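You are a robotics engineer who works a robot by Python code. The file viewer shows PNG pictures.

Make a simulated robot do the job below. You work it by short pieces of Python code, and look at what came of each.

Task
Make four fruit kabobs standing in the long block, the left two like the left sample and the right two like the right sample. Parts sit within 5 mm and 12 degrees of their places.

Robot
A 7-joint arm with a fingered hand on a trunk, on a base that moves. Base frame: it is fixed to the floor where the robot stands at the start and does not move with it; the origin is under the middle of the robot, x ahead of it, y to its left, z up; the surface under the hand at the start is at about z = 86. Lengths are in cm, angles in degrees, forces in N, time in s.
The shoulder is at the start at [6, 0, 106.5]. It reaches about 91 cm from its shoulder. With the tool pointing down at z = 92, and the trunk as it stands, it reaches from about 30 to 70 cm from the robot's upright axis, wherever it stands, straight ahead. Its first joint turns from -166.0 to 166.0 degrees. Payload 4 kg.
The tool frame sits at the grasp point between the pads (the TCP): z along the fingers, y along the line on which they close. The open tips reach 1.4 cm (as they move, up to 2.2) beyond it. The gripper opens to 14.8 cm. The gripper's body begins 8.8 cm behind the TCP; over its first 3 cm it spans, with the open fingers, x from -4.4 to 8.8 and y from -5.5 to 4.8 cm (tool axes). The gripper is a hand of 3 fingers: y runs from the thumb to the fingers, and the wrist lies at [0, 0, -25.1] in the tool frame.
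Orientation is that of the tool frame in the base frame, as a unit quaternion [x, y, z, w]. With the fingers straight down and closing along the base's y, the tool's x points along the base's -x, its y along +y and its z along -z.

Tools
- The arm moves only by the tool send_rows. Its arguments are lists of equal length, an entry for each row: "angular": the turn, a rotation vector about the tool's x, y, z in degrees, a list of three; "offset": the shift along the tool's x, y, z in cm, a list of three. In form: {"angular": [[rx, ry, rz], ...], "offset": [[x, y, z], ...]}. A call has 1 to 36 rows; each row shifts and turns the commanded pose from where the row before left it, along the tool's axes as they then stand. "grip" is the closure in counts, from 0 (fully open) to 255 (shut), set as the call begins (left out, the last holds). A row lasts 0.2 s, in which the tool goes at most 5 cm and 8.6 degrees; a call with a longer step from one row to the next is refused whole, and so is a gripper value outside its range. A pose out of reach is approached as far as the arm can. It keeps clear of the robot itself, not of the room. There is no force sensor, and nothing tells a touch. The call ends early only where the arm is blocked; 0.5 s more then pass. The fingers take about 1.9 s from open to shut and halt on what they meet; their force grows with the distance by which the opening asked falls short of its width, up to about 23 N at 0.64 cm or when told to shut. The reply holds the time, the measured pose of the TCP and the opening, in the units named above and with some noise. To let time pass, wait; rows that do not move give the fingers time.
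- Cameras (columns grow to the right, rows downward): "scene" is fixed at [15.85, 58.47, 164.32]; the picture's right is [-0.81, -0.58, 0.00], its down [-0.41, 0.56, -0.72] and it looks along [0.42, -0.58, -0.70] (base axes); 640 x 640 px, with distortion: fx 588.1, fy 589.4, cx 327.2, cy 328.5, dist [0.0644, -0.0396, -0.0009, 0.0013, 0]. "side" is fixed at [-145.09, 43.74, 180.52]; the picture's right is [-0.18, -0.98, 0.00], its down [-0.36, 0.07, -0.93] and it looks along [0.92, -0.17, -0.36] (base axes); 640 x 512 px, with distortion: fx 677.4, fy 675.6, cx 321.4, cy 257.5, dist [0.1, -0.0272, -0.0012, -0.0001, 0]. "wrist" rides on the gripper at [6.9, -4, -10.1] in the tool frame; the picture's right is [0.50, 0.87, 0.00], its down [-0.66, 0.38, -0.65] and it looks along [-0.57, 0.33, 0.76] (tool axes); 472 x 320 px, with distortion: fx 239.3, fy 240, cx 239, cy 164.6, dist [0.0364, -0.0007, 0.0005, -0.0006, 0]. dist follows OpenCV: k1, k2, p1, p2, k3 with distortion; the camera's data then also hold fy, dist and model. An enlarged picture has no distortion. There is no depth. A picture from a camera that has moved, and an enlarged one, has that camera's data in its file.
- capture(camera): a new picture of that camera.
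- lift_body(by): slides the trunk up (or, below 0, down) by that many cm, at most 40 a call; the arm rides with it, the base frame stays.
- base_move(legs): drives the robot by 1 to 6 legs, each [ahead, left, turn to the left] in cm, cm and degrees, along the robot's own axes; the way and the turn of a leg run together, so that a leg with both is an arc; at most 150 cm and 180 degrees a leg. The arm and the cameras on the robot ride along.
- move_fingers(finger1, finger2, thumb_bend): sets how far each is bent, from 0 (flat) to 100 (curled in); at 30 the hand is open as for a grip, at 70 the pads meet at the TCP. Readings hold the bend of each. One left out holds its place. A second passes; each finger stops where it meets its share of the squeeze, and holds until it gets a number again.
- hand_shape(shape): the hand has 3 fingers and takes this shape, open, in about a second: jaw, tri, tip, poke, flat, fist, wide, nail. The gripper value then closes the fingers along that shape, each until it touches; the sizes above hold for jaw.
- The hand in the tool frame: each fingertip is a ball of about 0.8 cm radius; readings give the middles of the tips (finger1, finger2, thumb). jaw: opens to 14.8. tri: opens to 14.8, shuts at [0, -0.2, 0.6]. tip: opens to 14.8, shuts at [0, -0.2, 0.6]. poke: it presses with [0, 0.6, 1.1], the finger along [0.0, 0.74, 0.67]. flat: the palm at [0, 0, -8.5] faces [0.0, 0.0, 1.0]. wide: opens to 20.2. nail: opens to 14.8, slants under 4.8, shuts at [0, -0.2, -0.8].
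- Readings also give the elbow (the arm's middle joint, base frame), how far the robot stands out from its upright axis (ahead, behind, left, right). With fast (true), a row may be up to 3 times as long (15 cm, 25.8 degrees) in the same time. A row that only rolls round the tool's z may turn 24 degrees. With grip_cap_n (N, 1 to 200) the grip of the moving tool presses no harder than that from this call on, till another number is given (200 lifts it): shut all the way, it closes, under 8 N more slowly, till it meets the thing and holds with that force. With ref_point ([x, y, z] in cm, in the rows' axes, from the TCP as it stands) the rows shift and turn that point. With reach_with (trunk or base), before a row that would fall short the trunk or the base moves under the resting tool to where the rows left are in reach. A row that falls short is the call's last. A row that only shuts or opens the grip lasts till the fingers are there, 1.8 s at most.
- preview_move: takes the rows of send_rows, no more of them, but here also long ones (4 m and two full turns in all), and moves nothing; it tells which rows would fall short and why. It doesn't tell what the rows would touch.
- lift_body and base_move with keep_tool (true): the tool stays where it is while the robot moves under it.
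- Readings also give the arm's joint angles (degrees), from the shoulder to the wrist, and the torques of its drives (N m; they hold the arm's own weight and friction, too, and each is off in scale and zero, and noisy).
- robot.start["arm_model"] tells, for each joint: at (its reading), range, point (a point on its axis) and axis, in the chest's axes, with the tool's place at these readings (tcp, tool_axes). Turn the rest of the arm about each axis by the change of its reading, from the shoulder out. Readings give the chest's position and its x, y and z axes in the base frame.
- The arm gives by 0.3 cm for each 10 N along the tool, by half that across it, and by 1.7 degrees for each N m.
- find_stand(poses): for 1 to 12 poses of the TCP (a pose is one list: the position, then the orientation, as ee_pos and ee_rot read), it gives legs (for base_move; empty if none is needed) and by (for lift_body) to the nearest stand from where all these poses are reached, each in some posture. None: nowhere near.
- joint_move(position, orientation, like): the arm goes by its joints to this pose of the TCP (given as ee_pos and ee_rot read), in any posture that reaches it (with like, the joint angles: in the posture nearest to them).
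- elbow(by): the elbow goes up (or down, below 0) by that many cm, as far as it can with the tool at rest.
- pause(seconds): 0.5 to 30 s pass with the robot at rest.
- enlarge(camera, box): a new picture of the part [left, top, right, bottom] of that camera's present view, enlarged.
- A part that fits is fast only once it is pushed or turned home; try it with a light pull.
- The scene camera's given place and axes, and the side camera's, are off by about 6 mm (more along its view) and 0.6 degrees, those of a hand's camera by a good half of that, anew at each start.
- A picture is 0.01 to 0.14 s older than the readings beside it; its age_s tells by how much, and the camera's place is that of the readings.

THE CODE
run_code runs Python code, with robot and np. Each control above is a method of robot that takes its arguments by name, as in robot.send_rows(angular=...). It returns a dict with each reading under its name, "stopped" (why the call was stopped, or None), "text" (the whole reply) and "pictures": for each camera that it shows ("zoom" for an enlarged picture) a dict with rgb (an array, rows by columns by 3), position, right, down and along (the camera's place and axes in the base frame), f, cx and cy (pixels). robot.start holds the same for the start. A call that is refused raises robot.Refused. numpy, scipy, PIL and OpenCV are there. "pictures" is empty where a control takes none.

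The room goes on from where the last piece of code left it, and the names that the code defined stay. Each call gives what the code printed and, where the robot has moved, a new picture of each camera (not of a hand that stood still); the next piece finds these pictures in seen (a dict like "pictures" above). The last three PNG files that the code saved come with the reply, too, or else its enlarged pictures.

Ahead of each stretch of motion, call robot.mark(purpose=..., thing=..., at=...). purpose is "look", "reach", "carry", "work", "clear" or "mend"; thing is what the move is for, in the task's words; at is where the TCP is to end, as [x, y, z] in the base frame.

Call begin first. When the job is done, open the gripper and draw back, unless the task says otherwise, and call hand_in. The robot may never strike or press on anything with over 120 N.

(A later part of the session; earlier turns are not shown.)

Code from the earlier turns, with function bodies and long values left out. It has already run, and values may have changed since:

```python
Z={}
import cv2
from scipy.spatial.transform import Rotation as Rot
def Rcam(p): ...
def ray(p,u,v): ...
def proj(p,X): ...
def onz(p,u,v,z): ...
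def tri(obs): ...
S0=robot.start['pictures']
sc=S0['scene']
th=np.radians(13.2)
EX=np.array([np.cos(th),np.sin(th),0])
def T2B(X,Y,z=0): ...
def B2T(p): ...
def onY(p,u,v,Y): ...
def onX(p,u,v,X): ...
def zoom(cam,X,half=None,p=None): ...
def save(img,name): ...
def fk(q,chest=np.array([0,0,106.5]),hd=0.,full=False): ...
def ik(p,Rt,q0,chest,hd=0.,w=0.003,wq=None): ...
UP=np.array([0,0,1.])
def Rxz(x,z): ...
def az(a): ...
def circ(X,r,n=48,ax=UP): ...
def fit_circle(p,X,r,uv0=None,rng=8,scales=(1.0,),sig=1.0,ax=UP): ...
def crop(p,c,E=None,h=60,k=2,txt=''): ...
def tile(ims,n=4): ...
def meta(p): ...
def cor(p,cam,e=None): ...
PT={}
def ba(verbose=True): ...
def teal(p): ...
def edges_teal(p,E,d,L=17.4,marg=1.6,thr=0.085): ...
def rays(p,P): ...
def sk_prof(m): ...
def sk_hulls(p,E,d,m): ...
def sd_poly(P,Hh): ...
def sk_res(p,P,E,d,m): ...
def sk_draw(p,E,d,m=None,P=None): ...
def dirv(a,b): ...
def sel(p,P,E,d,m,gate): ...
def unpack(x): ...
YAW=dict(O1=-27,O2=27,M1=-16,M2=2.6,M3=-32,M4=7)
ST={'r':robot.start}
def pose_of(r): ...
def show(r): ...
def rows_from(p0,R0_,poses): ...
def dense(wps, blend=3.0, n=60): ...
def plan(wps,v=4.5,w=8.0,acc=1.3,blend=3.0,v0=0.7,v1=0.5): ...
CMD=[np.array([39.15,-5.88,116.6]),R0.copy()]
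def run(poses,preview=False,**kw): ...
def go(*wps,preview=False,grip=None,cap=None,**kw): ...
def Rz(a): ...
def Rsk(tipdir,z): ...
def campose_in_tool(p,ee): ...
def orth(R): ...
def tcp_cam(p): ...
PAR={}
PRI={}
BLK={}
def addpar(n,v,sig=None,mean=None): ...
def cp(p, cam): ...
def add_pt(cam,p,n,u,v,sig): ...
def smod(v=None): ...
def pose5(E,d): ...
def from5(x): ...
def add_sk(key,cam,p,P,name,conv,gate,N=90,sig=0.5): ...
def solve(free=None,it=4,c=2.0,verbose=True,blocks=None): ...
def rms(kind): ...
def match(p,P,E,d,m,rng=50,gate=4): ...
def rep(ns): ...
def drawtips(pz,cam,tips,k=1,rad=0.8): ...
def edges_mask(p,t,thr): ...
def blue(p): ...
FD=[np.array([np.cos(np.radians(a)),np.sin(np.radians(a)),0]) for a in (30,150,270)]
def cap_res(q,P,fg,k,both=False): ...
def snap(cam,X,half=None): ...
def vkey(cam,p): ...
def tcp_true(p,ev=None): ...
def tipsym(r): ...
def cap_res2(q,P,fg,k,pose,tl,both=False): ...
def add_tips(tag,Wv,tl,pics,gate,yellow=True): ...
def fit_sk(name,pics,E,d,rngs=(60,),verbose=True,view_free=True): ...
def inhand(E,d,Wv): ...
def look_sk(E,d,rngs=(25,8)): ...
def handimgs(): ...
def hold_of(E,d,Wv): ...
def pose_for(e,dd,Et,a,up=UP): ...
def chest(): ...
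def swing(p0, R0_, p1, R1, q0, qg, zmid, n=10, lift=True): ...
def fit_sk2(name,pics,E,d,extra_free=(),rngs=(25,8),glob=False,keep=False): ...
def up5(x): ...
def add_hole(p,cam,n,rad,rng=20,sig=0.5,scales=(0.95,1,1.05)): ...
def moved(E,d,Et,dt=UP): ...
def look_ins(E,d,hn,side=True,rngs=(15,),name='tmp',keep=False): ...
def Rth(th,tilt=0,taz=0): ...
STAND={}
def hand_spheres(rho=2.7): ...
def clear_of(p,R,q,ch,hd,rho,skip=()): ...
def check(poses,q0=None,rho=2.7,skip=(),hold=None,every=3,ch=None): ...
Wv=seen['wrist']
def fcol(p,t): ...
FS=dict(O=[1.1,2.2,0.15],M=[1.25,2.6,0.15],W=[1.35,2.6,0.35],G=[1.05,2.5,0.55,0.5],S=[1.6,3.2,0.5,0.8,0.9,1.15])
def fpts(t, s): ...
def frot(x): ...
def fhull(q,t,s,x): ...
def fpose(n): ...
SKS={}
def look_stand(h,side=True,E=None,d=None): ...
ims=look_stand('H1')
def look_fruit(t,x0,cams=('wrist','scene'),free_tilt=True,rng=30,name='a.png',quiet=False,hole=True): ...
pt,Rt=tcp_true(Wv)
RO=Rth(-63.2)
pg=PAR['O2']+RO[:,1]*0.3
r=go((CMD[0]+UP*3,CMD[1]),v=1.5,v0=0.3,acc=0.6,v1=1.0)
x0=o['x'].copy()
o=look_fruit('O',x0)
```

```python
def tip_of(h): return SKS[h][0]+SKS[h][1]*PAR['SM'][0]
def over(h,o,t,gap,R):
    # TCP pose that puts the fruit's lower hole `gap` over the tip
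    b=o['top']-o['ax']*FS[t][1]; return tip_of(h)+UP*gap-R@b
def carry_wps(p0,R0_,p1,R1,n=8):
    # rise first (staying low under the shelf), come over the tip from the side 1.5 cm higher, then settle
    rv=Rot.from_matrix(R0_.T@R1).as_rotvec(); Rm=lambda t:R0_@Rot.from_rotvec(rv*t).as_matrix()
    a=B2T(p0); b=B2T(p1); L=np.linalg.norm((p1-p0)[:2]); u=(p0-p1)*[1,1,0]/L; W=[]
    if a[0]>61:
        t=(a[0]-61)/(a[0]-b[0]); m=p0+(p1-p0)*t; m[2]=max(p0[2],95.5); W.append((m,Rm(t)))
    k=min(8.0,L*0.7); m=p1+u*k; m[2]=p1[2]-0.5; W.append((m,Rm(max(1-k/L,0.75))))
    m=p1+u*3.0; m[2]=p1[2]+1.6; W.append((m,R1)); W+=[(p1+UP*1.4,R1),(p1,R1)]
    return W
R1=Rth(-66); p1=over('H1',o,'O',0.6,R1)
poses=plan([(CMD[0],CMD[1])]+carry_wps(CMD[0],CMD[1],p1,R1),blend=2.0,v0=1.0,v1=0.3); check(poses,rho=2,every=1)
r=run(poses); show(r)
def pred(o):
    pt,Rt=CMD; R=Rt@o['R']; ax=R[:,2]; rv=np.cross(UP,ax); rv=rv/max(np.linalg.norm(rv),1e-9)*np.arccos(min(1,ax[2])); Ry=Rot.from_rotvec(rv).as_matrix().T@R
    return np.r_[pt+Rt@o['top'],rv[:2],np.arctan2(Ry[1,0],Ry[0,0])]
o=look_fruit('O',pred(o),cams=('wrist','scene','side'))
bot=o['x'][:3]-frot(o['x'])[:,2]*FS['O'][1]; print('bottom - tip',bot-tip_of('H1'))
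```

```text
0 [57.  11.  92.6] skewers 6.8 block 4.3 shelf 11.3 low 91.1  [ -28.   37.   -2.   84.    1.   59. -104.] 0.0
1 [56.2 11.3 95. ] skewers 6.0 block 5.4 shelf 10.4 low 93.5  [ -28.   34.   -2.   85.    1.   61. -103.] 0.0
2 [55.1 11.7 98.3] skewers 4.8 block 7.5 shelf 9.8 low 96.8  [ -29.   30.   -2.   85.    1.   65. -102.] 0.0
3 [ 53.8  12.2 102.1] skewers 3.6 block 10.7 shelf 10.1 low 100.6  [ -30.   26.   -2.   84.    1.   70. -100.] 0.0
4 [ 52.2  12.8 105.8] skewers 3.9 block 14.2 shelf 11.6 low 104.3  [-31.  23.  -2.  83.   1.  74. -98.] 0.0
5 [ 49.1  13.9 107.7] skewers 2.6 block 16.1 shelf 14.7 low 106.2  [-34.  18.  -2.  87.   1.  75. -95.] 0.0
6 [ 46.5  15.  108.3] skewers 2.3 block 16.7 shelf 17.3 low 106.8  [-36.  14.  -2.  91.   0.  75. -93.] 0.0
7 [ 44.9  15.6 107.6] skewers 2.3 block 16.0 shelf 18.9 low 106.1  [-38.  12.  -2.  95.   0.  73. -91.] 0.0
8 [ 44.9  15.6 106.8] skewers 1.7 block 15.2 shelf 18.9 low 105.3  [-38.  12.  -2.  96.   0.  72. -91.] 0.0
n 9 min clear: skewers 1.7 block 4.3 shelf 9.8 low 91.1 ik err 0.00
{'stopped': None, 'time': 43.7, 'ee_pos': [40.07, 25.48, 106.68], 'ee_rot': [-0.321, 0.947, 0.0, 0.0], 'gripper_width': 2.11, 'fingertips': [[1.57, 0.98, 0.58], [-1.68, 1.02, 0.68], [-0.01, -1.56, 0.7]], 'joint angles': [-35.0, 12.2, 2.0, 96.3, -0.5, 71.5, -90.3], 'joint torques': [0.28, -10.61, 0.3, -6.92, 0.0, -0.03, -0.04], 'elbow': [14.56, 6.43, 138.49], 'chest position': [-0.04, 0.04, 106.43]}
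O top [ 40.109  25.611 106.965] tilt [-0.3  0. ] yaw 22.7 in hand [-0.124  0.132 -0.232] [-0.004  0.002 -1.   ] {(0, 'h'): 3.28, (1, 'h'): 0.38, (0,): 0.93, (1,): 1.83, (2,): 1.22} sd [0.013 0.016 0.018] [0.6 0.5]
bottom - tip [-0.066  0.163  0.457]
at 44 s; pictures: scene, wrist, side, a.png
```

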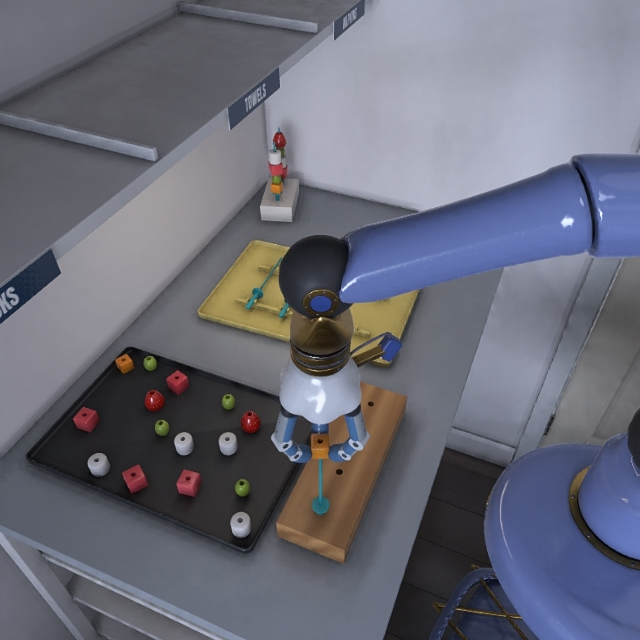

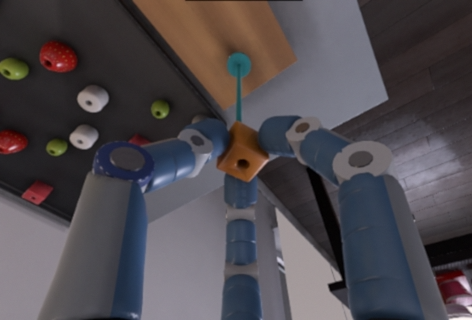

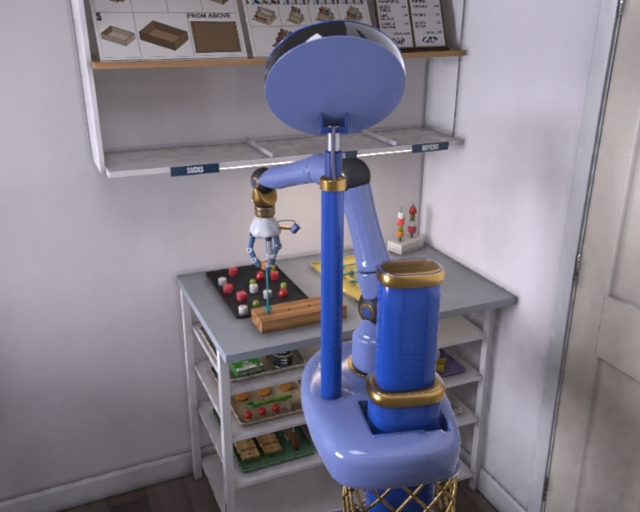

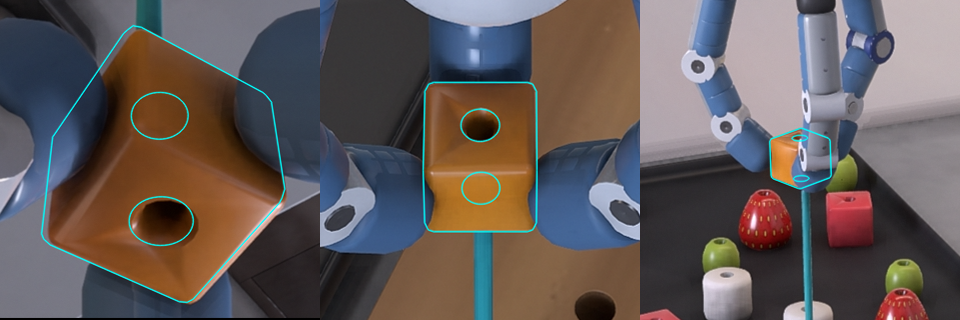

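```python
dl=tip_of('H1')-bot; dl[2]=0
p0=CMD[0].copy()
r=go((p0+dl-UP*0.2,CMD[1]),(p0+dl-UP*3.4,CMD[1]),v=0.7,v0=0.2,acc=0.2,v1=0.6,blend=0.1); show(r)
o2=look_fruit('O',pred(o),cams=('wrist','scene','side'))
```

```text
{'stopped': None, 'time': 45.4, 'ee_pos': [40.21, 25.27, 103.33], 'ee_rot': [-0.321, 0.947, 0.001, 0.0], 'gripper_width': 2.11, 'fingertips': [[1.57, 0.98, 0.58], [-1.68, 1.02, 0.68], [-0.01, -1.56, 0.7]], 'joint angles': [-34.6, 13.5, 2.2, 100.4, -0.6, 66.0, -90.5], 'joint torques': [0.05, -11.23, 0.2, -6.46, -0.05, -0.14, -0.04], 'elbow': [15.21, 6.52, 138.35], 'chest position': [-0.04, 0.04, 106.43]}
O top [ 40.149  25.456 103.714] tilt [-0.   0.5] yaw 23.1 in hand [-0.122  0.2   -0.246] [-0.009 -0.007 -1.   ] {(0, 'h'): 0.63, (1, 'h'): 0.32, (0,): 0.91, (1,): 1.55, (2,): 2.0} sd [0.012 0.015 0.018] [0.6 0.4]
at 45 s; pictures: scene, wrist, side, a.png
```

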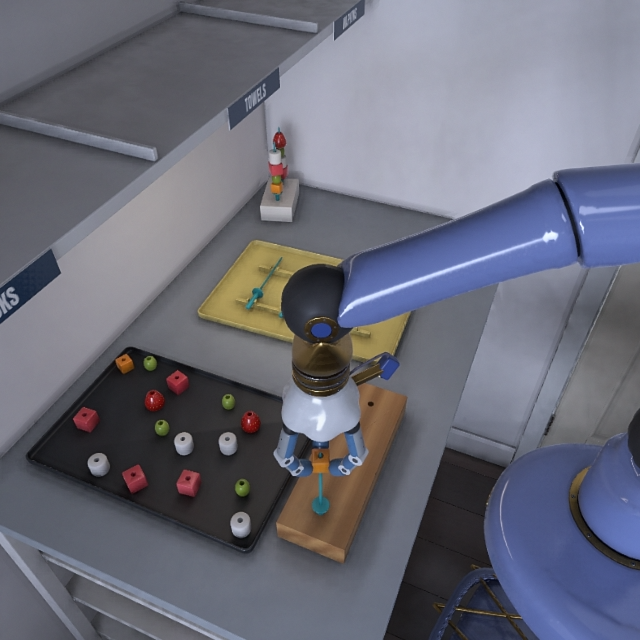

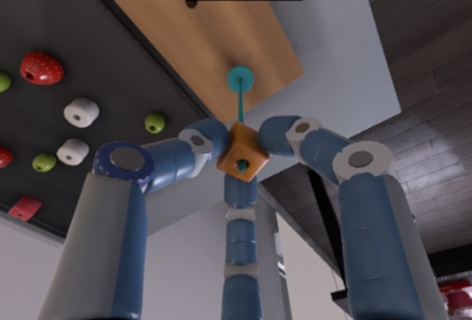

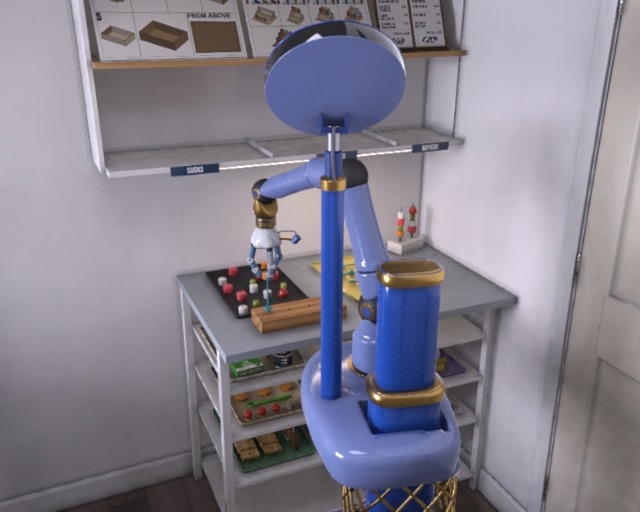

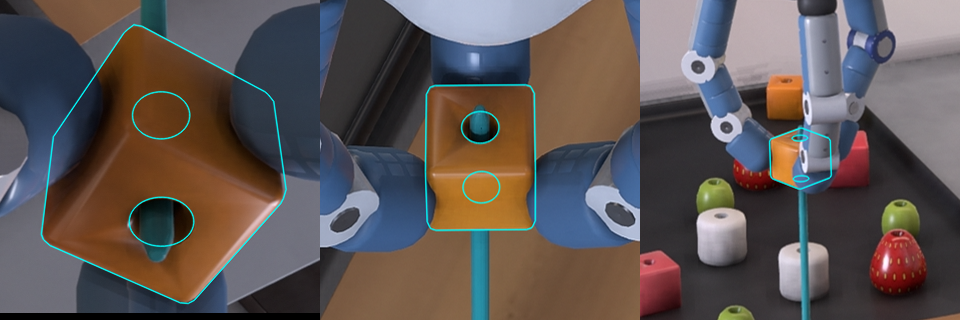

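```python
p=CMD[0].copy(); p[2]=96.7; p[:2]+=(PAR['H1']+[0.02,0.02,0]-o2['x'][:3])[:2]
r=go((p,CMD[1]),v=1.8,v0=0.6,acc=0.6,v1=0.4); show(r)
robot.mark(purpose='clear',thing='orange cube',at=p.tolist())
r=run([(CMD[0],CMD[1])]*2,grip=186); show(r)
x0=pred(o2); x0[2]=90.14+2.0+2.17
o3=look_fruit('O',x0,cams=('scene','side'))
```

```text
{'stopped': None, 'time': 46.9, 'ee_pos': [40.25, 25.06, 96.59], 'ee_rot': [-0.321, 0.947, 0.0, -0.001], 'gripper_width': 2.11, 'fingertips': [[1.57, 0.98, 0.58], [-1.68, 1.02, 0.68], [-0.01, -1.56, 0.7]], 'joint angles': [-36.9, 18.1, -0.7, 107.1, 0.2, 54.9, -91.3], 'joint torques': [-0.41, -11.63, 0.59, -6.46, -0.1, -0.1, 0.03], 'elbow': [17.09, 8.33, 137.47], 'chest position': [-0.03, 0.05, 106.48]}
{'stopped': None, 'time': 48.3, 'ee_pos': [40.26, 25.09, 96.64], 'ee_rot': [-0.321, 0.947, 0.001, 0.0], 'gripper_width': 4.02, 'fingertips': [[2.39, 1.45, 0.63], [-2.45, 1.4, 0.62], [-0.03, -2.83, 0.57]], 'joint angles': [-36.9, 18.0, -0.6, 107.1, 0.2, 54.8, -91.3], 'joint torques': [-0.04, -12.09, 0.0, -6.33, -0.03, -0.02, -0.02], 'elbow': [17.21, 8.28, 137.41], 'chest position': [-0.04, 0.04, 106.48]}
O top [40.199 25.425 94.312] tilt [-0.4 -1. ] yaw 23.9 in hand None None {(0, 'h'): 0.69, (0,): 1.65, (1,): 0.77} sd [0.014 0.016 0.017] [0.7 0.7]
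at 48 s; pictures: scene, wrist, side, a.png
```

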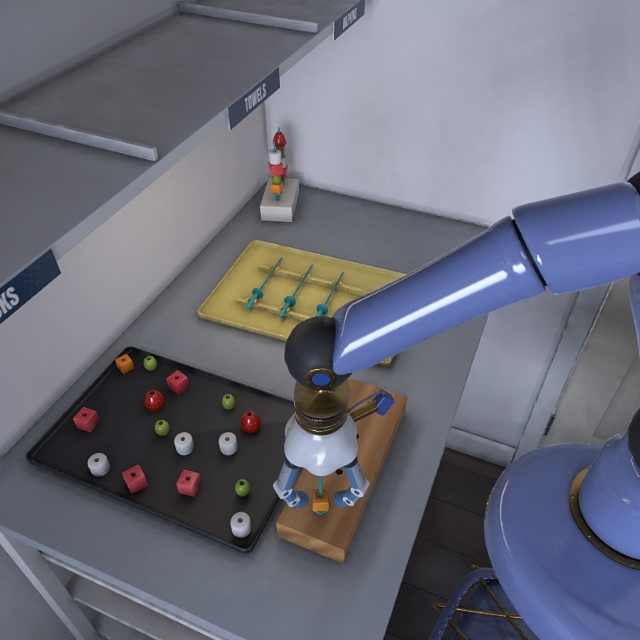

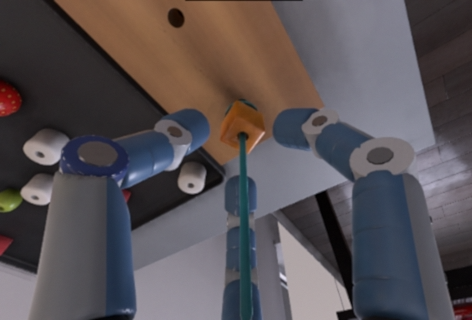

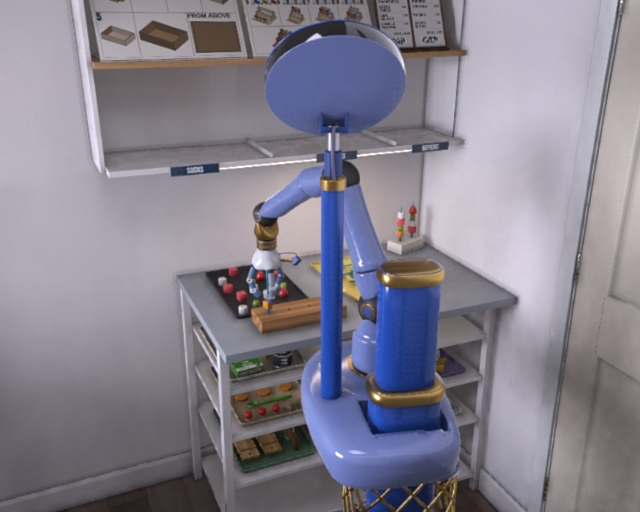

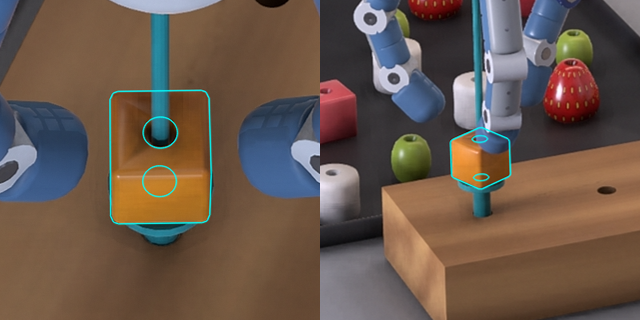

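```python
def endz(h='H1'):
    ims=look_stand(h); return SKS[h][0][2]-PAR[h][2]
o4=look_fruit('O',o3['x'],name=None,quiet=True); pt,Rt=o4['tcp']; print(pt)
p=CMD[0]+np.r_[(o3['x'][:3]-pt)[:2],2.5]
robot.mark(purpose='work',thing='skewer',at=p.tolist())
r=go((p,CMD[1]),v=1.5,grip=225,cap=15)
r=run([(CMD[0],CMD[1])]*3,grip=255); show(r)
endz()
r=go((p-UP*0.7,CMD[1]),v=0.25,v0=0.2,v1=0.1); show(r)
endz()
r=go((p+UP*0.1,CMD[1]),v=0.3,v0=0.2,v1=0.1); show(r)
endz()
a=snap('wrist',p,110); save(a['rgb'],'a.png')
```

```text
[40.238 25.071 96.791]
{'stopped': None, 'time': 51.3, 'ee_pos': [40.14, 25.7, 99.21], 'ee_rot': [-0.321, 0.947, 0.0, 0.0], 'gripper_width': 0.0, 'fingertips': [[0.5, 0.44, 0.62], [-0.57, 0.22, 0.57], [0.01, -0.68, 0.58]], 'joint angles': [-37.0, 16.4, -0.3, 104.5, 0.0, 59.0, -90.8], 'joint torques': [-0.08, -11.85, 0.11, -6.43, 0.0, -0.07, 0.0], 'elbow': [16.33, 7.77, 137.67], 'chest position': [-0.04, 0.04, 106.48]}
H1 end-hole [ 0.029  0.046 -2.945] dir [0.    0.004 1.   ] tip-hole [ 0.032  0.11  14.211] {0: 1.36, 1: 1.33} [0.02  0.021 0.019 0.003 0.003]
{'stopped': None, 'time': 52.5, 'ee_pos': [40.2, 25.58, 98.86], 'ee_rot': [-0.321, 0.947, 0.0, 0.001], 'gripper_width': 0.11, 'fingertips': [[0.58, 0.43, 0.48], [-0.5, 0.22, 0.41], [-0.03, -0.72, 0.49]], 'joint angles': [-37.0, 16.7, -0.2, 104.7, 0.0, 58.4, -90.7], 'joint torques': [-0.11, -7.36, 0.22, -2.74, 0.03, -0.07, -0.03], 'elbow': [16.27, 7.65, 137.78], 'chest position': [-0.09, 0.01, 106.49]}
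H1 end-hole [ 0.024  0.041 -2.981] dir [-0.001  0.005  1.   ] tip-hole [ 0.009  0.13  14.175] {0: 1.61, 1: 1.49} [0.021 0.021 0.019 0.003 0.003]
{'stopped': None, 'time': 53.6, 'ee_pos': [40.21, 25.53, 99.14], 'ee_rot': [-0.321, 0.947, 0.0, 0.0], 'gripper_width': 0.08, 'fingertips': [[0.68, 0.43, 0.58], [-0.51, 0.36, 0.54], [0.0, -0.76, 0.54]], 'joint angles': [-36.8, 16.4, -0.2, 104.4, 0.0, 59.0, -90.8], 'joint torques': [-0.46, -11.59, 0.37, -6.62, -0.05, -0.07, 0.04], 'elbow': [16.54, 7.95, 137.79], 'chest position': [-0.03, 0.04, 106.47]}
H1 end-hole [ 0.034  0.053 -2.888] dir [ 0.003 -0.002  1.   ] tip-hole [ 0.088  0.025 14.268] {0: 1.49, 1: 1.59} [0.02  0.021 0.02  0.003 0.003]
at 54 s; pictures: scene, wrist, side, a.png
```

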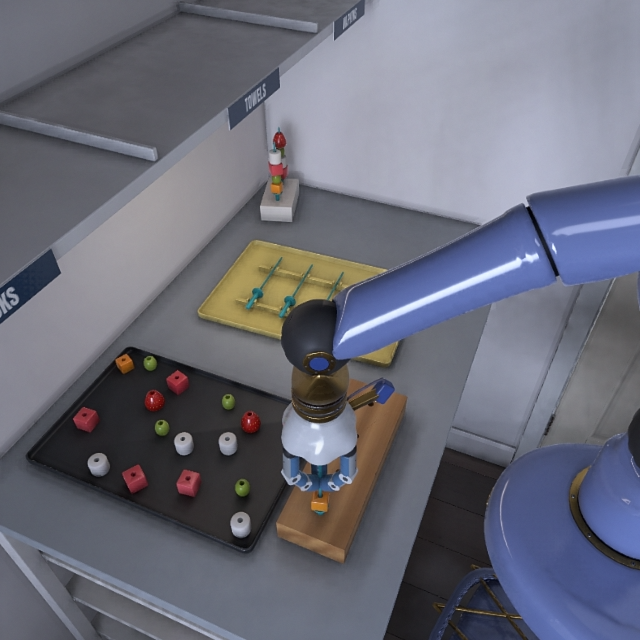

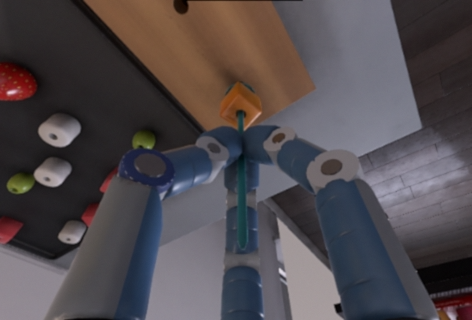

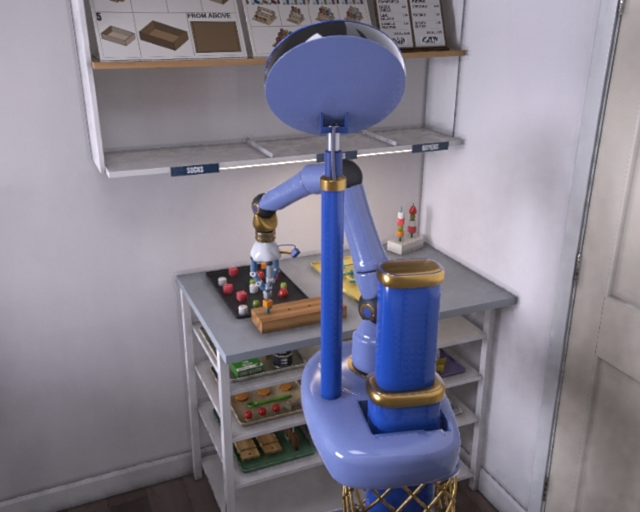

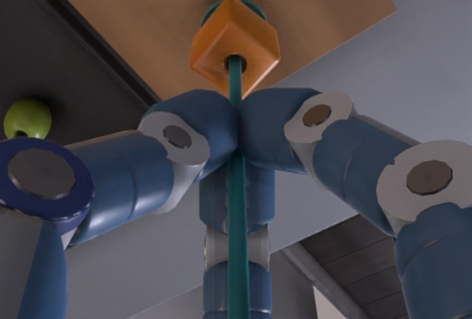

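```python
def gam(im,g=0.5,k=1.25): return np.clip(255*k*(im/255.)**g,0,255).astype(np.uint8)
pa=zoom('scene',T2B(86,0,87),36,cp(sc,'scene')); pb=zoom('side',T2B(86,0,87),30,cp(S0['side'],'side')); pc_=zoom('side',T2B(53,22,87),30,cp(S0['side'],'side'))
save(gam(pa['rgb']),'a.png'); save(gam(pb['rgb']),'b.png'); save(gam(pc_['rgb']),'c.png')
```

```text
at 54 s; pictures: a.png, b.png, c.png
```

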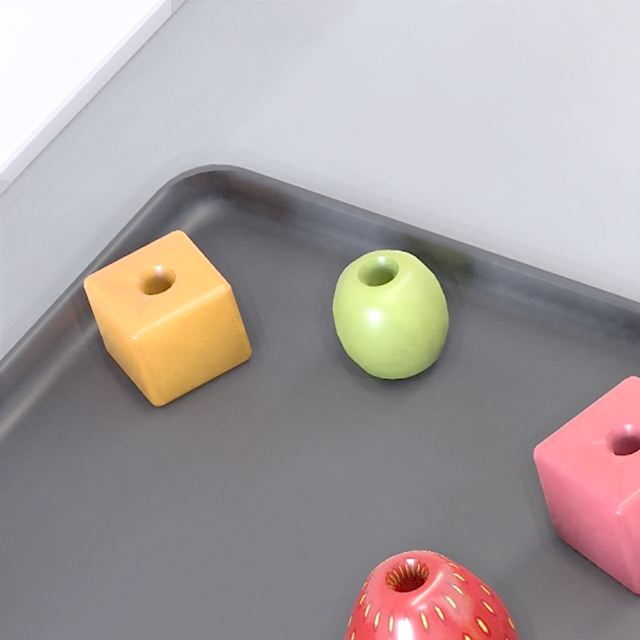

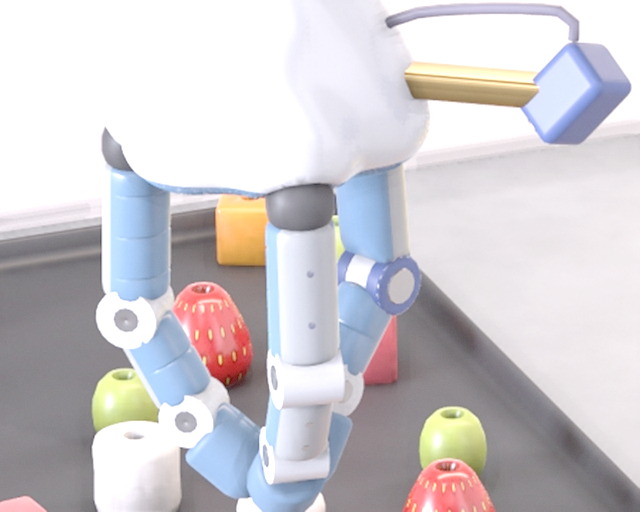

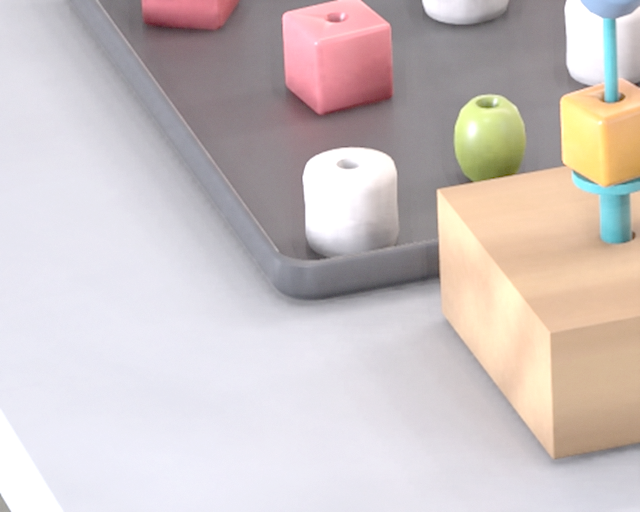

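```python
qa=cp(pa,'scene'); qb=cp(pb,'side'); qc=cp(pc_,'side')
for z in (87.0,87.2,87.4,87.6):
    print(z,'right rim: scene',[B2T(onz(qa,u,v,z))[1].round(2) for u,v in [(300,189),(520,261),(635,298)]],'side',[B2T(onz(qb,u,v,z))[1].round(2) for u,v in [(440,290),(636,483)]],
      ' back rim: scene',[B2T(onz(qa,u,v,z))[0].round(2) for u,v in [(10,351),(140,211)]],'side',[B2T(onz(qb,u,v,z))[0].round(2) for u,v in [(10,239),(200,208)]])
print('floor edge right',[B2T(onz(qa,u,v,86.38))[1].round(2) for u,v in [(280,226),(520,310)]])
for z in (87.0,87.2,87.4): print(z,'left rim',B2T(onz(qc,190,135,z)).round(2),'front rim',B2T(onz(qc,400,245,z)).round(2), 'scene front/left',[B2T(onz(cp(Z['fr2'],'scene'),u,v,z)).round(2) for u,v in [(625,350),(20,479)]])
```

```text
87.0 right rim: scene [np.float64(-2.85), np.float64(-2.89), np.float64(-2.93)] side [np.float64(-2.84), np.float64(-2.87)]  back rim: scene [np.float64(91.12), np.float64(91.1)] side [np.float64(91.69), np.float64(91.81)]
87.2 right rim: scene [np.float64(-2.71), np.float64(-2.75), np.float64(-2.78)] side [np.float64(-2.67), np.float64(-2.7)]  back rim: scene [np.float64(90.96), np.float64(90.94)] side [np.float64(91.22), np.float64(91.34)]
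87.4 right rim: scene [np.float64(-2.56), np.float64(-2.6), np.float64(-2.64)] side [np.float64(-2.51), np.float64(-2.53)]  back rim: scene [np.float64(90.8), np.float64(90.78)] side [np.float64(90.74), np.float64(90.86)]
87.6 right rim: scene [np.float64(-2.42), np.float64(-2.46), np.float64(-2.5)] side [np.float64(-2.34), np.float64(-2.37)]  back rim: scene [np.float64(90.64), np.float64(90.62)] side [np.float64(90.27), np.float64(90.39)]
floor edge right [np.float64(-2.26), np.float64(-2.2)]
87.0 left rim [62.76 23.01 87.  ] front rim [52.98 19.52 87.  ] scene front/left [array([52.23,  9.73, 87.  ]), array([70.05, 23.01, 87.  ])]
87.2 left rim [62.34 23.13 87.2 ] front rim [52.58 19.64 87.2 ] scene front/left [array([52.17,  9.84, 87.2 ]), array([69.94, 23.09, 87.2 ])]
87.4 left rim [61.93 23.24 87.4 ] front rim [52.19 19.76 87.4 ] scene front/left [array([52.11,  9.95, 87.4 ]), array([69.84, 23.17, 87.4 ])]
at 54 s; pictures: none, as the robot has not moved
```

```python
LEFT={n for n in PT if n[0]!='H'}-{'O2'}; STAND['H1']=1.85
robot.mark(purpose='clear',thing='skewer',at=(CMD[0]+UP*8).tolist())
p=CMD[0]-UP*0.1
r=run([(p,CMD[1]),(p,CMD[1])],grip=195,grip_cap_n=4); print(r['fingertips'])
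RG=Rth(-30,3,0)
robot.mark(purpose='reach',thing='grape',at=(PAR['G1']-UP*0.4).tolist())
top=p.copy(); top[2]=107.6
poses=plan([(CMD[0],CMD[1]),(top,CMD[1]),(top+T2B(4,-4.5,0.3),Rth(-55)),(T2B(58,0,103),RG)],blend=1.5,v1=1.0); check(poses,rho=2.5,every=1)
r=run(poses); show(r)
r=robot.lift_body(by=-7.5); ST['r']=r; print(r['text'])
```

```text
[[2.2, 1.36, 0.55], [-2.22, 1.29, 0.59], [-0.02, -2.52, 0.55]]
0 [ 45.   15.7 100.5] skewers -0.3 block 8.9 shelf 19.0 low 99.0  [-37.  16.  -0. 103.   0.  61. -91.] 0.0
1 [ 45.   15.7 103. ] skewers -0.3 block 11.4 shelf 18.8 low 101.5  [-37.  14.  -0. 100.   0.  65. -91.] 0.0
2 [ 45.1  15.6 106.8] skewers 1.9 block 15.2 shelf 18.7 low 105.3  [-37.  13.  -0.  96.   0.  72. -91.] 0.0
3 [ 47.7  12.7 107.8] skewers 2.9 block 16.2 shelf 16.1 low 106.3  [ -32.   15.   -0.   91.    0.   74. -103.] 0.0
4 [ 50.4   9.4 107.1] skewers 6.2 block 15.5 shelf 13.6 low 105.6  [ -27.   17.   -0.   88.   -0.   74. -115.] 0.0
5 [ 53.    6.2 105.7] skewers 9.5 block 14.1 shelf 11.4 low 104.2  [ -23.   21.   -0.   86.   -0.   72. -127.] 0.0
6 [ 55.4   3.2 104.4] skewers 11.6 block 13.2 shelf 9.3 low 102.8  [ -19.   24.   -0.   84.   -0.   70. -137.] 0.0
7 [ 57.1   1.2 103.5] skewers 14.0 block 12.9 shelf 7.9 low 101.9  [ -16.   26.   -0.   81.   -0.   69. -144.] 0.0
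8 [ 58.  -0. 103.] skewers 14.6 block 12.9 shelf 7.1 low 101.4  [ -15.   28.   -0.   80.    0.   69. -149.] 0.0
n 9 min clear: skewers -0.3 block 8.9 shelf 7.1 low 99.0 ik err 0.00
{'stopped': None, 'time': 57.3, 'ee_pos': [56.57, 13.15, 102.76], 'ee_rot': [-0.596, 0.802, -0.009, 0.025], 'gripper_width': 3.59, 'fingertips': [[2.2, 1.36, 0.55], [-2.22, 1.29, 0.59], [-0.02, -2.52, 0.55]], 'joint angles': [-13.9, 27.9, 0.9, 80.1, -0.3, 68.9, -148.4], 'joint torques': [-0.54, -15.38, -0.13, -6.72, -0.12, -0.14, 0.03], 'elbow': [24.38, 4.39, 134.71], 'chest position': [-0.02, 0.03, 106.48]}
time: 58.8
ee_pos: [56.55, 13.16, 95.47]
ee_rot: [-0.595, 0.803, -0.011, 0.025]
gripper_width: 3.59
shape: jaw
bend: [61.0, 61.0, 60.0]
fingertips: [[2.2, 1.36, 0.55], [-2.22, 1.29, 0.59], [-0.02, -2.52, 0.55]]
joint angles: [-15.5, 27.8, -1.3, 80.2, 0.6, 68.9, -148.9]
joint torques: [0.06, -14.48, -0.06, -6.84, -0.02, -0.2, -0.02]
elbow: [24.32, 5.01, 126.79]
trunk travel left (down, up): [-42.5, 16.5]
robot x, y, heading: [0.08, 0.51, -0.0]
stands out: [63.0, 28.5, 32.7, 26.1]
chest position: [0.0, -0.04, 99.05]
chest axes: [[1.0, 0.0, -0.0001], [0.0, 1.0, 0.0], [0.0001, 0.0, 1.0]]
at 59 s; pictures: scene, wrist, side
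```

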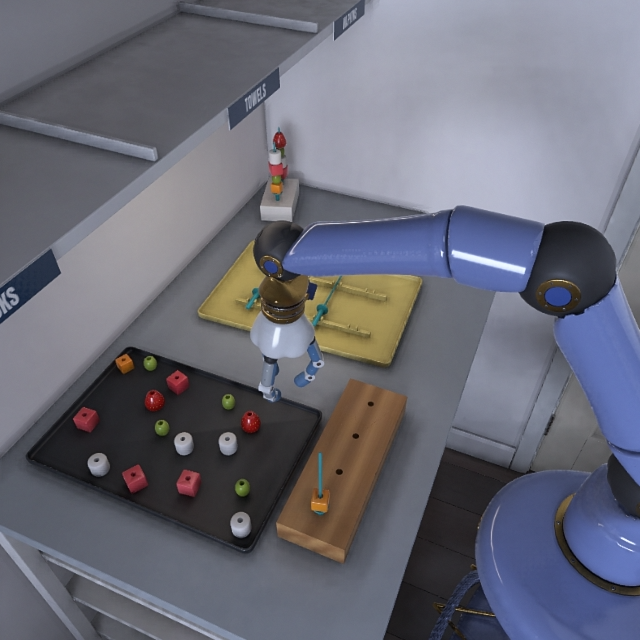

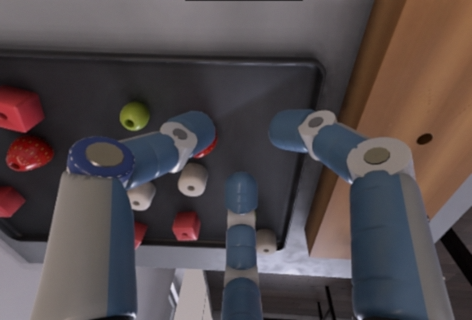

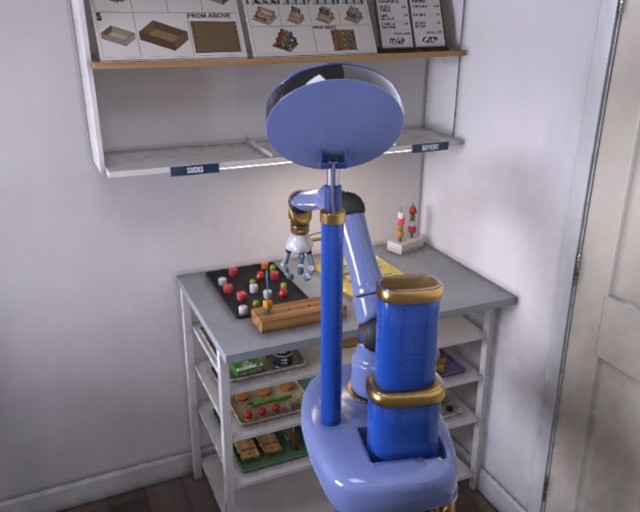

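```python
tb=T2B(14.5,-0.5)
r=robot.base_move(legs=[[float(tb[0]),float(tb[1]),0.0]]); ST['r']=r; print(r['text']); print(B2T(np.array(r['chest position'])))
```

```text
time: 60.3
ee_pos: [70.62, 16.15, 95.41]
ee_rot: [-0.597, 0.802, -0.01, 0.025]
gripper_width: 3.59
shape: jaw
bend: [61.0, 61.0, 60.0]
fingertips: [[2.2, 1.36, 0.55], [-2.22, 1.29, 0.59], [-0.02, -2.52, 0.55]]
joint angles: [-15.5, 27.8, -1.3, 80.2, 0.7, 68.9, -148.9]
joint torques: [-0.39, -15.53, 0.07, -6.68, -0.05, -0.12, -0.02]
elbow: [38.08, 7.99, 126.92]
trunk travel left (down, up): [-42.5, 16.5]
robot x, y, heading: [14.03, 2.73, 0.1]
stands out: [63.1, 30.7, 32.8, 29.2]
chest position: [14.13, 2.86, 98.96]
chest axes: [[1.0, 0.0024, -0.0008], [-0.0024, 1.0, -0.0003], [0.0008, 0.0003, 1.0]]
[14.41  -0.442 98.96 ]
at 60 s; pictures: scene, wrist, side
```

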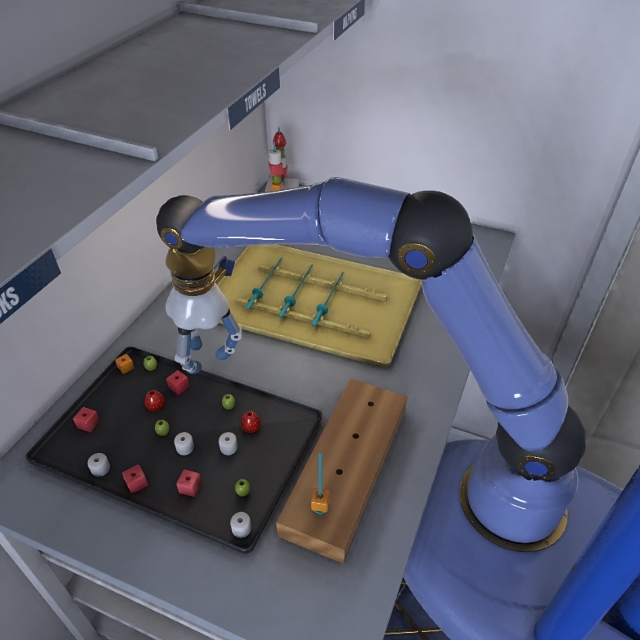

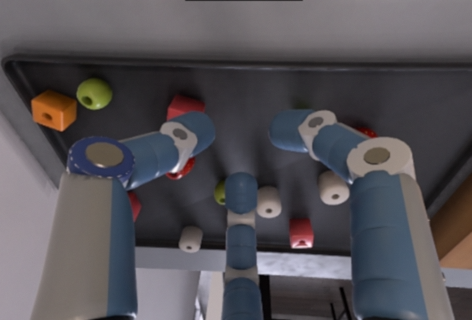

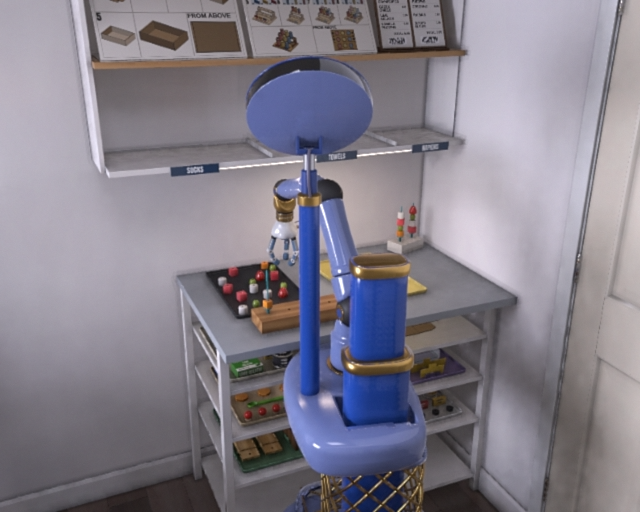

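```python
Wv=seen['wrist']; ims=[]
for n in ('O1','G1','W1','W3','M4','W2'):
    pw=zoom('wrist',PAR[n],None,cp(Wv,'wrist')); ims.append(add_hole(pw,'wrist',n,0.38,sig=1.0,rng=14,scales=(1,1.04)))
save(tile(ims,6),'b.png')
SD=solve(it=2); rep(['scene','wrist','O1','G1','H1',vkey('wrist',Wv)]); print({k:v for k,v in rms('pt').items() if v>1.5})
pt,Rt=tcp_true(Wv); print(pt,r['ee_pos'])
CMD[0]=0.5*(pt+np.array(r['ee_pos'])); CMD[1]=Rz(0.14)@RG
def tipclear(p,R,rho,skip):
    out=[]
    for k in range(3):
        best=(9,'')
        for c,rr in ((FD[k]*(rho+0.1)+UP*0.5,0.95),(FD[k]*(rho+1.3)-UP*0.55,1.0)):
            w=p+R@c; t=B2T(w)
            for nm,dd in (('back',90.5-t[0]),('right',t[1]+2.28),('left',23.0-t[1]),('front',t[0]-52.2)): best=min(best,(np.hypot(max(dd,0),max(t[2]-87.4,0))-rr,nm))
            best=min(best,(t[2]-86.38-rr,'floor'))
            for n in LEFT-{skip}:
                v=w-PAR[n]
                if n[0] in 'OM': l=Rz(-(YAW[n]+13.2))@v; hd_=np.linalg.norm(np.maximum(np.abs(l[:2])-FS[n[0]][0],0))
                else: hd_=max(np.linalg.norm(v[:2])-FS[n[0]][0],0)
                best=min(best,(np.hypot(hd_,max(v[2],0))-rr,n))
        out.append((round(float(best[0]),2),best[1]))
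    return out
def grasp_pose(n,R,zb,off=0.0):
    c=PAR[n].copy(); c[2]=zb; return c-R@np.array([0,off,0.58])
RG=Rth(-30,5,0); pg=grasp_pose('G1',RG,87.85); print(tipclear(pg,RG,2.3,'G1'))
poses=plan([(CMD[0],CMD[1]),(pg+UP*4.5-EX*1.5,RG),(pg+UP*2.6,RG)],blend=1.5,v=3.5,v1=0.4); check(poses+[(pg,RG)],rho=2.3,every=2)
print(run(poses+[(pg,RG)],preview=True)['text'])
r=run(poses,grip=202); show(r)
o=look_fruit('G',fpose('G1'),free_tilt=False); print('true-cmd',o['tcp'][0]-CMD[0],'fruit-known',o['x'][:3]-PAR['G1'])
```

```text
cost 349.8 step 0.0052
scene [ 0.08  -0.432 -0.083  0.05   0.231 -0.229] [0.096 0.101 0.118 0.054 0.055 0.043]
wrist [-0.097 -0.172 -0.047  0.283  0.059  0.124] [0.016 0.02  0.028 0.065 0.06  0.056]
O1 [85.68  21.626 88.593] [0.06  0.046 0.044]
G1 [82.079 19.055 88.88 ] [0.053 0.042 0.042]
H1 [40.184 25.391 90.147] [0.036 0.04  0.039]
v71.81_8.31_105.47 [-0.009 -0.021 -0.003 -0.004  0.001  0.024] [0.045 0.04  0.039 0.073 0.08  0.061]
{}
[70.529 16.152 95.408] [70.62, 16.15, 95.41]
[(0.0, 'right'), (0.6, 'floor'), (0.19, 'right')]
0 [73.6 -0.4 95.1] skewers 17.0 block 15.7 shelf 3.3 low 93.5  [ -16.   30.   -1.   77.    1.   69. -149.] 0.0
2 [79.  -0.3 93.8] skewers 15.1 block 14.5 shelf 4.3 low 92.2  [ -15.   40.   -1.   62.    1.   73. -149.] 0.0
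4 [83.6 -0.2 91.8] skewers 12.5 block 12.3 shelf 7.0 low 90.1  [ -15.   52.   -1.   45.    1.   78. -149.] 0.0
6 [84.2 -0.2 88.4] skewers 12.1 block 11.9 shelf 9.3 low 86.7  [ -15.   54.   -1.   47.    1.   74. -149.] 0.0
n 7 min clear: skewers 12.1 block 11.9 shelf 3.3 low 86.7 ik err 0.00
every row is in reach
fingertips at the last pose, as now bent (base frame): [[80.1, 17.3, 87.7], [81.4, 21.5, 87.9], [84.4, 18.3, 88.1]]
{'stopped': None, 'time': 62.1, 'ee_pos': [81.91, 18.94, 91.19], 'ee_rot': [-0.597, 0.801, -0.017, 0.04], 'gripper_width': 2.91, 'fingertips': [[2.02, 1.18, 0.57], [-2.01, 1.08, 0.62], [0.01, -2.27, 0.55]], 'joint angles': [-14.6, 53.8, -0.1, 42.1, -0.1, 79.2, -148.7], 'joint torques': [0.05, -20.2, -0.04, -6.65, -0.01, -0.24, 0.0], 'elbow': [48.43, 10.05, 115.82], 'chest position': [14.03, 2.89, 99.02]}
G top [82.074 19.076 88.947] tilt [ 0. -0.] yaw 0.0 in hand [-0.1    0.028  2.342] [-0.04  -0.073 -0.997] {(0, 'h'): 0.17, (1, 'h'): 0.19, (0,): 0.98, (1,): 0.86} sd [0.041 0.025 0.048] [0.1 0.1]
true-cmd [-0.149 -0.111  0.251] fruit-known [-0.006  0.022  0.066]
at 62 s; pictures: scene, wrist, side, b.png, a.png
```

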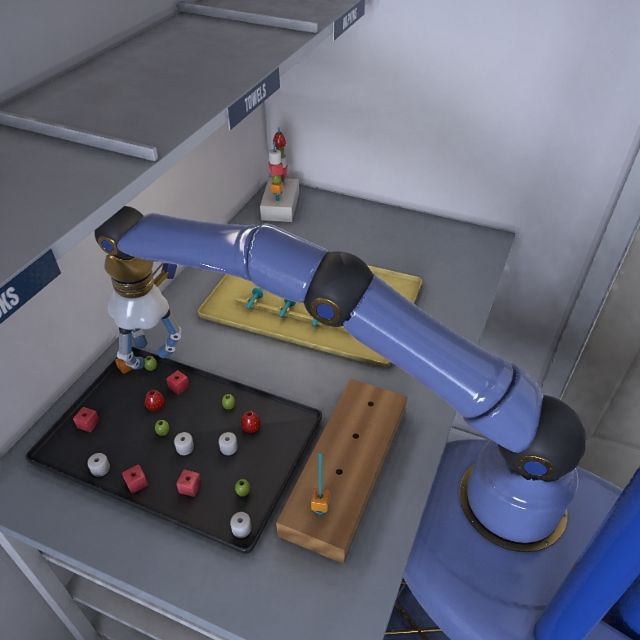

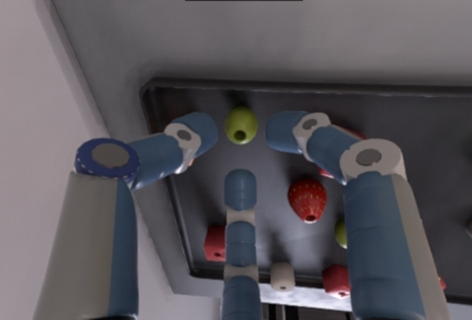

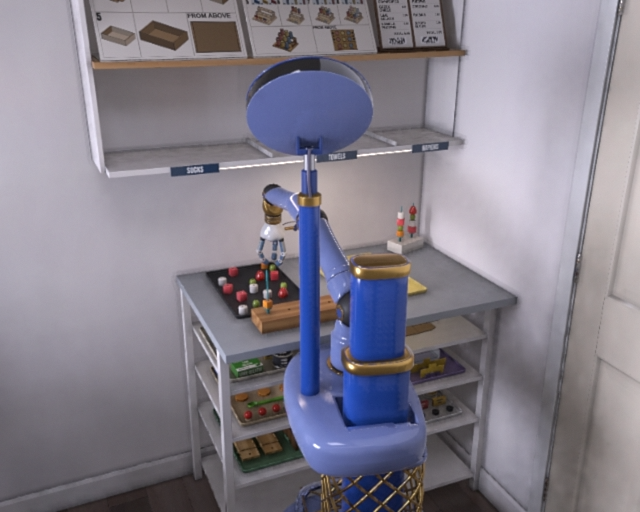

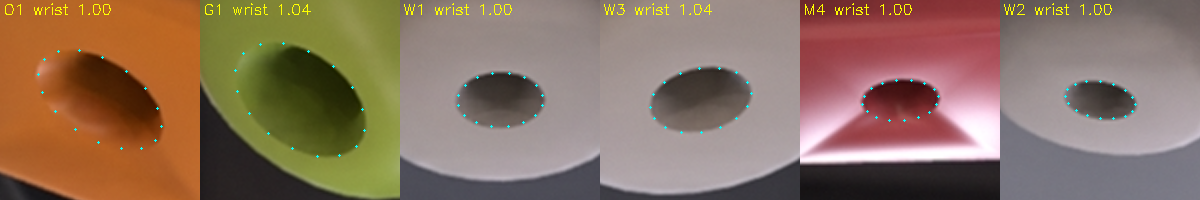

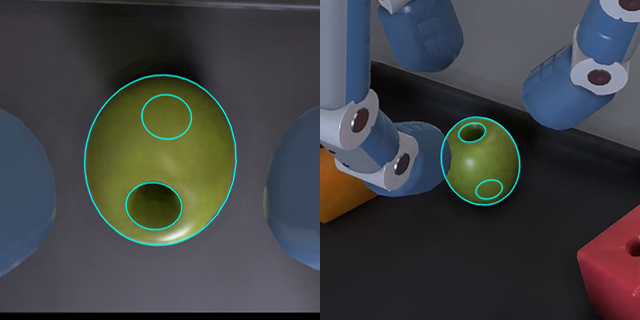

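```python
err=o['tcp'][0]-CMD[0]
pg=grasp_pose('G1',RG,87.87)-err*[1,1,0.7]
r=go((pg+UP*1.6,RG),(pg,RG),v=1.2,v0=0.4,v1=0.3,blend=0.5); show(r)
o=look_fruit('G',fpose('G1'),free_tilt=False,name='b.png'); print('true-target',o['tcp'][0]-grasp_pose('G1',RG,87.87))
if np.linalg.norm(o['x'][:2]-PAR['G1'][:2])<0.3:
    r=run([(CMD[0],CMD[1])]*3,grip=255,grip_cap_n=3); show(r)
    o=look_fruit('G',fpose('G1'))
```

```text
{'stopped': None, 'time': 63.1, 'ee_pos': [82.17, 19.06, 88.2], 'ee_rot': [-0.597, 0.801, -0.017, 0.04], 'gripper_width': 2.91, 'fingertips': [[2.02, 1.18, 0.57], [-2.01, 1.08, 0.62], [0.01, -2.27, 0.55]], 'joint angles': [-14.6, 54.9, 0.1, 45.1, -0.3, 75.2, -148.5], 'joint torques': [0.13, -20.31, 0.34, -6.97, -0.05, -0.2, 0.02], 'elbow': [48.68, 10.35, 115.33], 'chest position': [14.04, 2.9, 99.02]}
G top [82.097 19.067 88.916] tilt [ 0. -0.] yaw 0.0 in hand [ 0.019  0.015 -0.511] [-0.041 -0.073 -0.996] {(0, 'h'): 0.47, (1, 'h'): 0.28, (0,): 1.08, (1,): 0.97} sd [0.04  0.024 0.046] [0.1 0.1]
true-target [ 0.129  0.046 -0.039]
{'stopped': None, 'time': 64.4, 'ee_pos': [82.15, 19.06, 88.22], 'ee_rot': [-0.597, 0.801, -0.018, 0.04], 'gripper_width': 1.63, 'fingertips': [[1.41, 0.79, 0.63], [-1.43, 0.82, 0.6], [-0.09, -1.67, 0.61]], 'joint angles': [-14.6, 54.9, 0.1, 45.1, -0.3, 75.1, -148.5], 'joint torques': [0.04, -19.87, 0.08, -7.02, -0.04, -0.13, -0.04], 'elbow': [48.68, 10.35, 115.33], 'chest position': [14.03, 2.89, 99.02]}
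G top [82.169 19.127 88.951] tilt [-1.5  0.6] yaw 0.0 in hand [-0.048 -0.098 -0.551] [-0.07  -0.077 -0.995] {(0, 'h'): 0.45, (1, 'h'): 0.21, (0,): 1.03, (1,): 1.12} sd [0.042 0.026 0.046] [0.7 0.7]
at 64 s; pictures: scene, wrist, side, b.png, a.png
```

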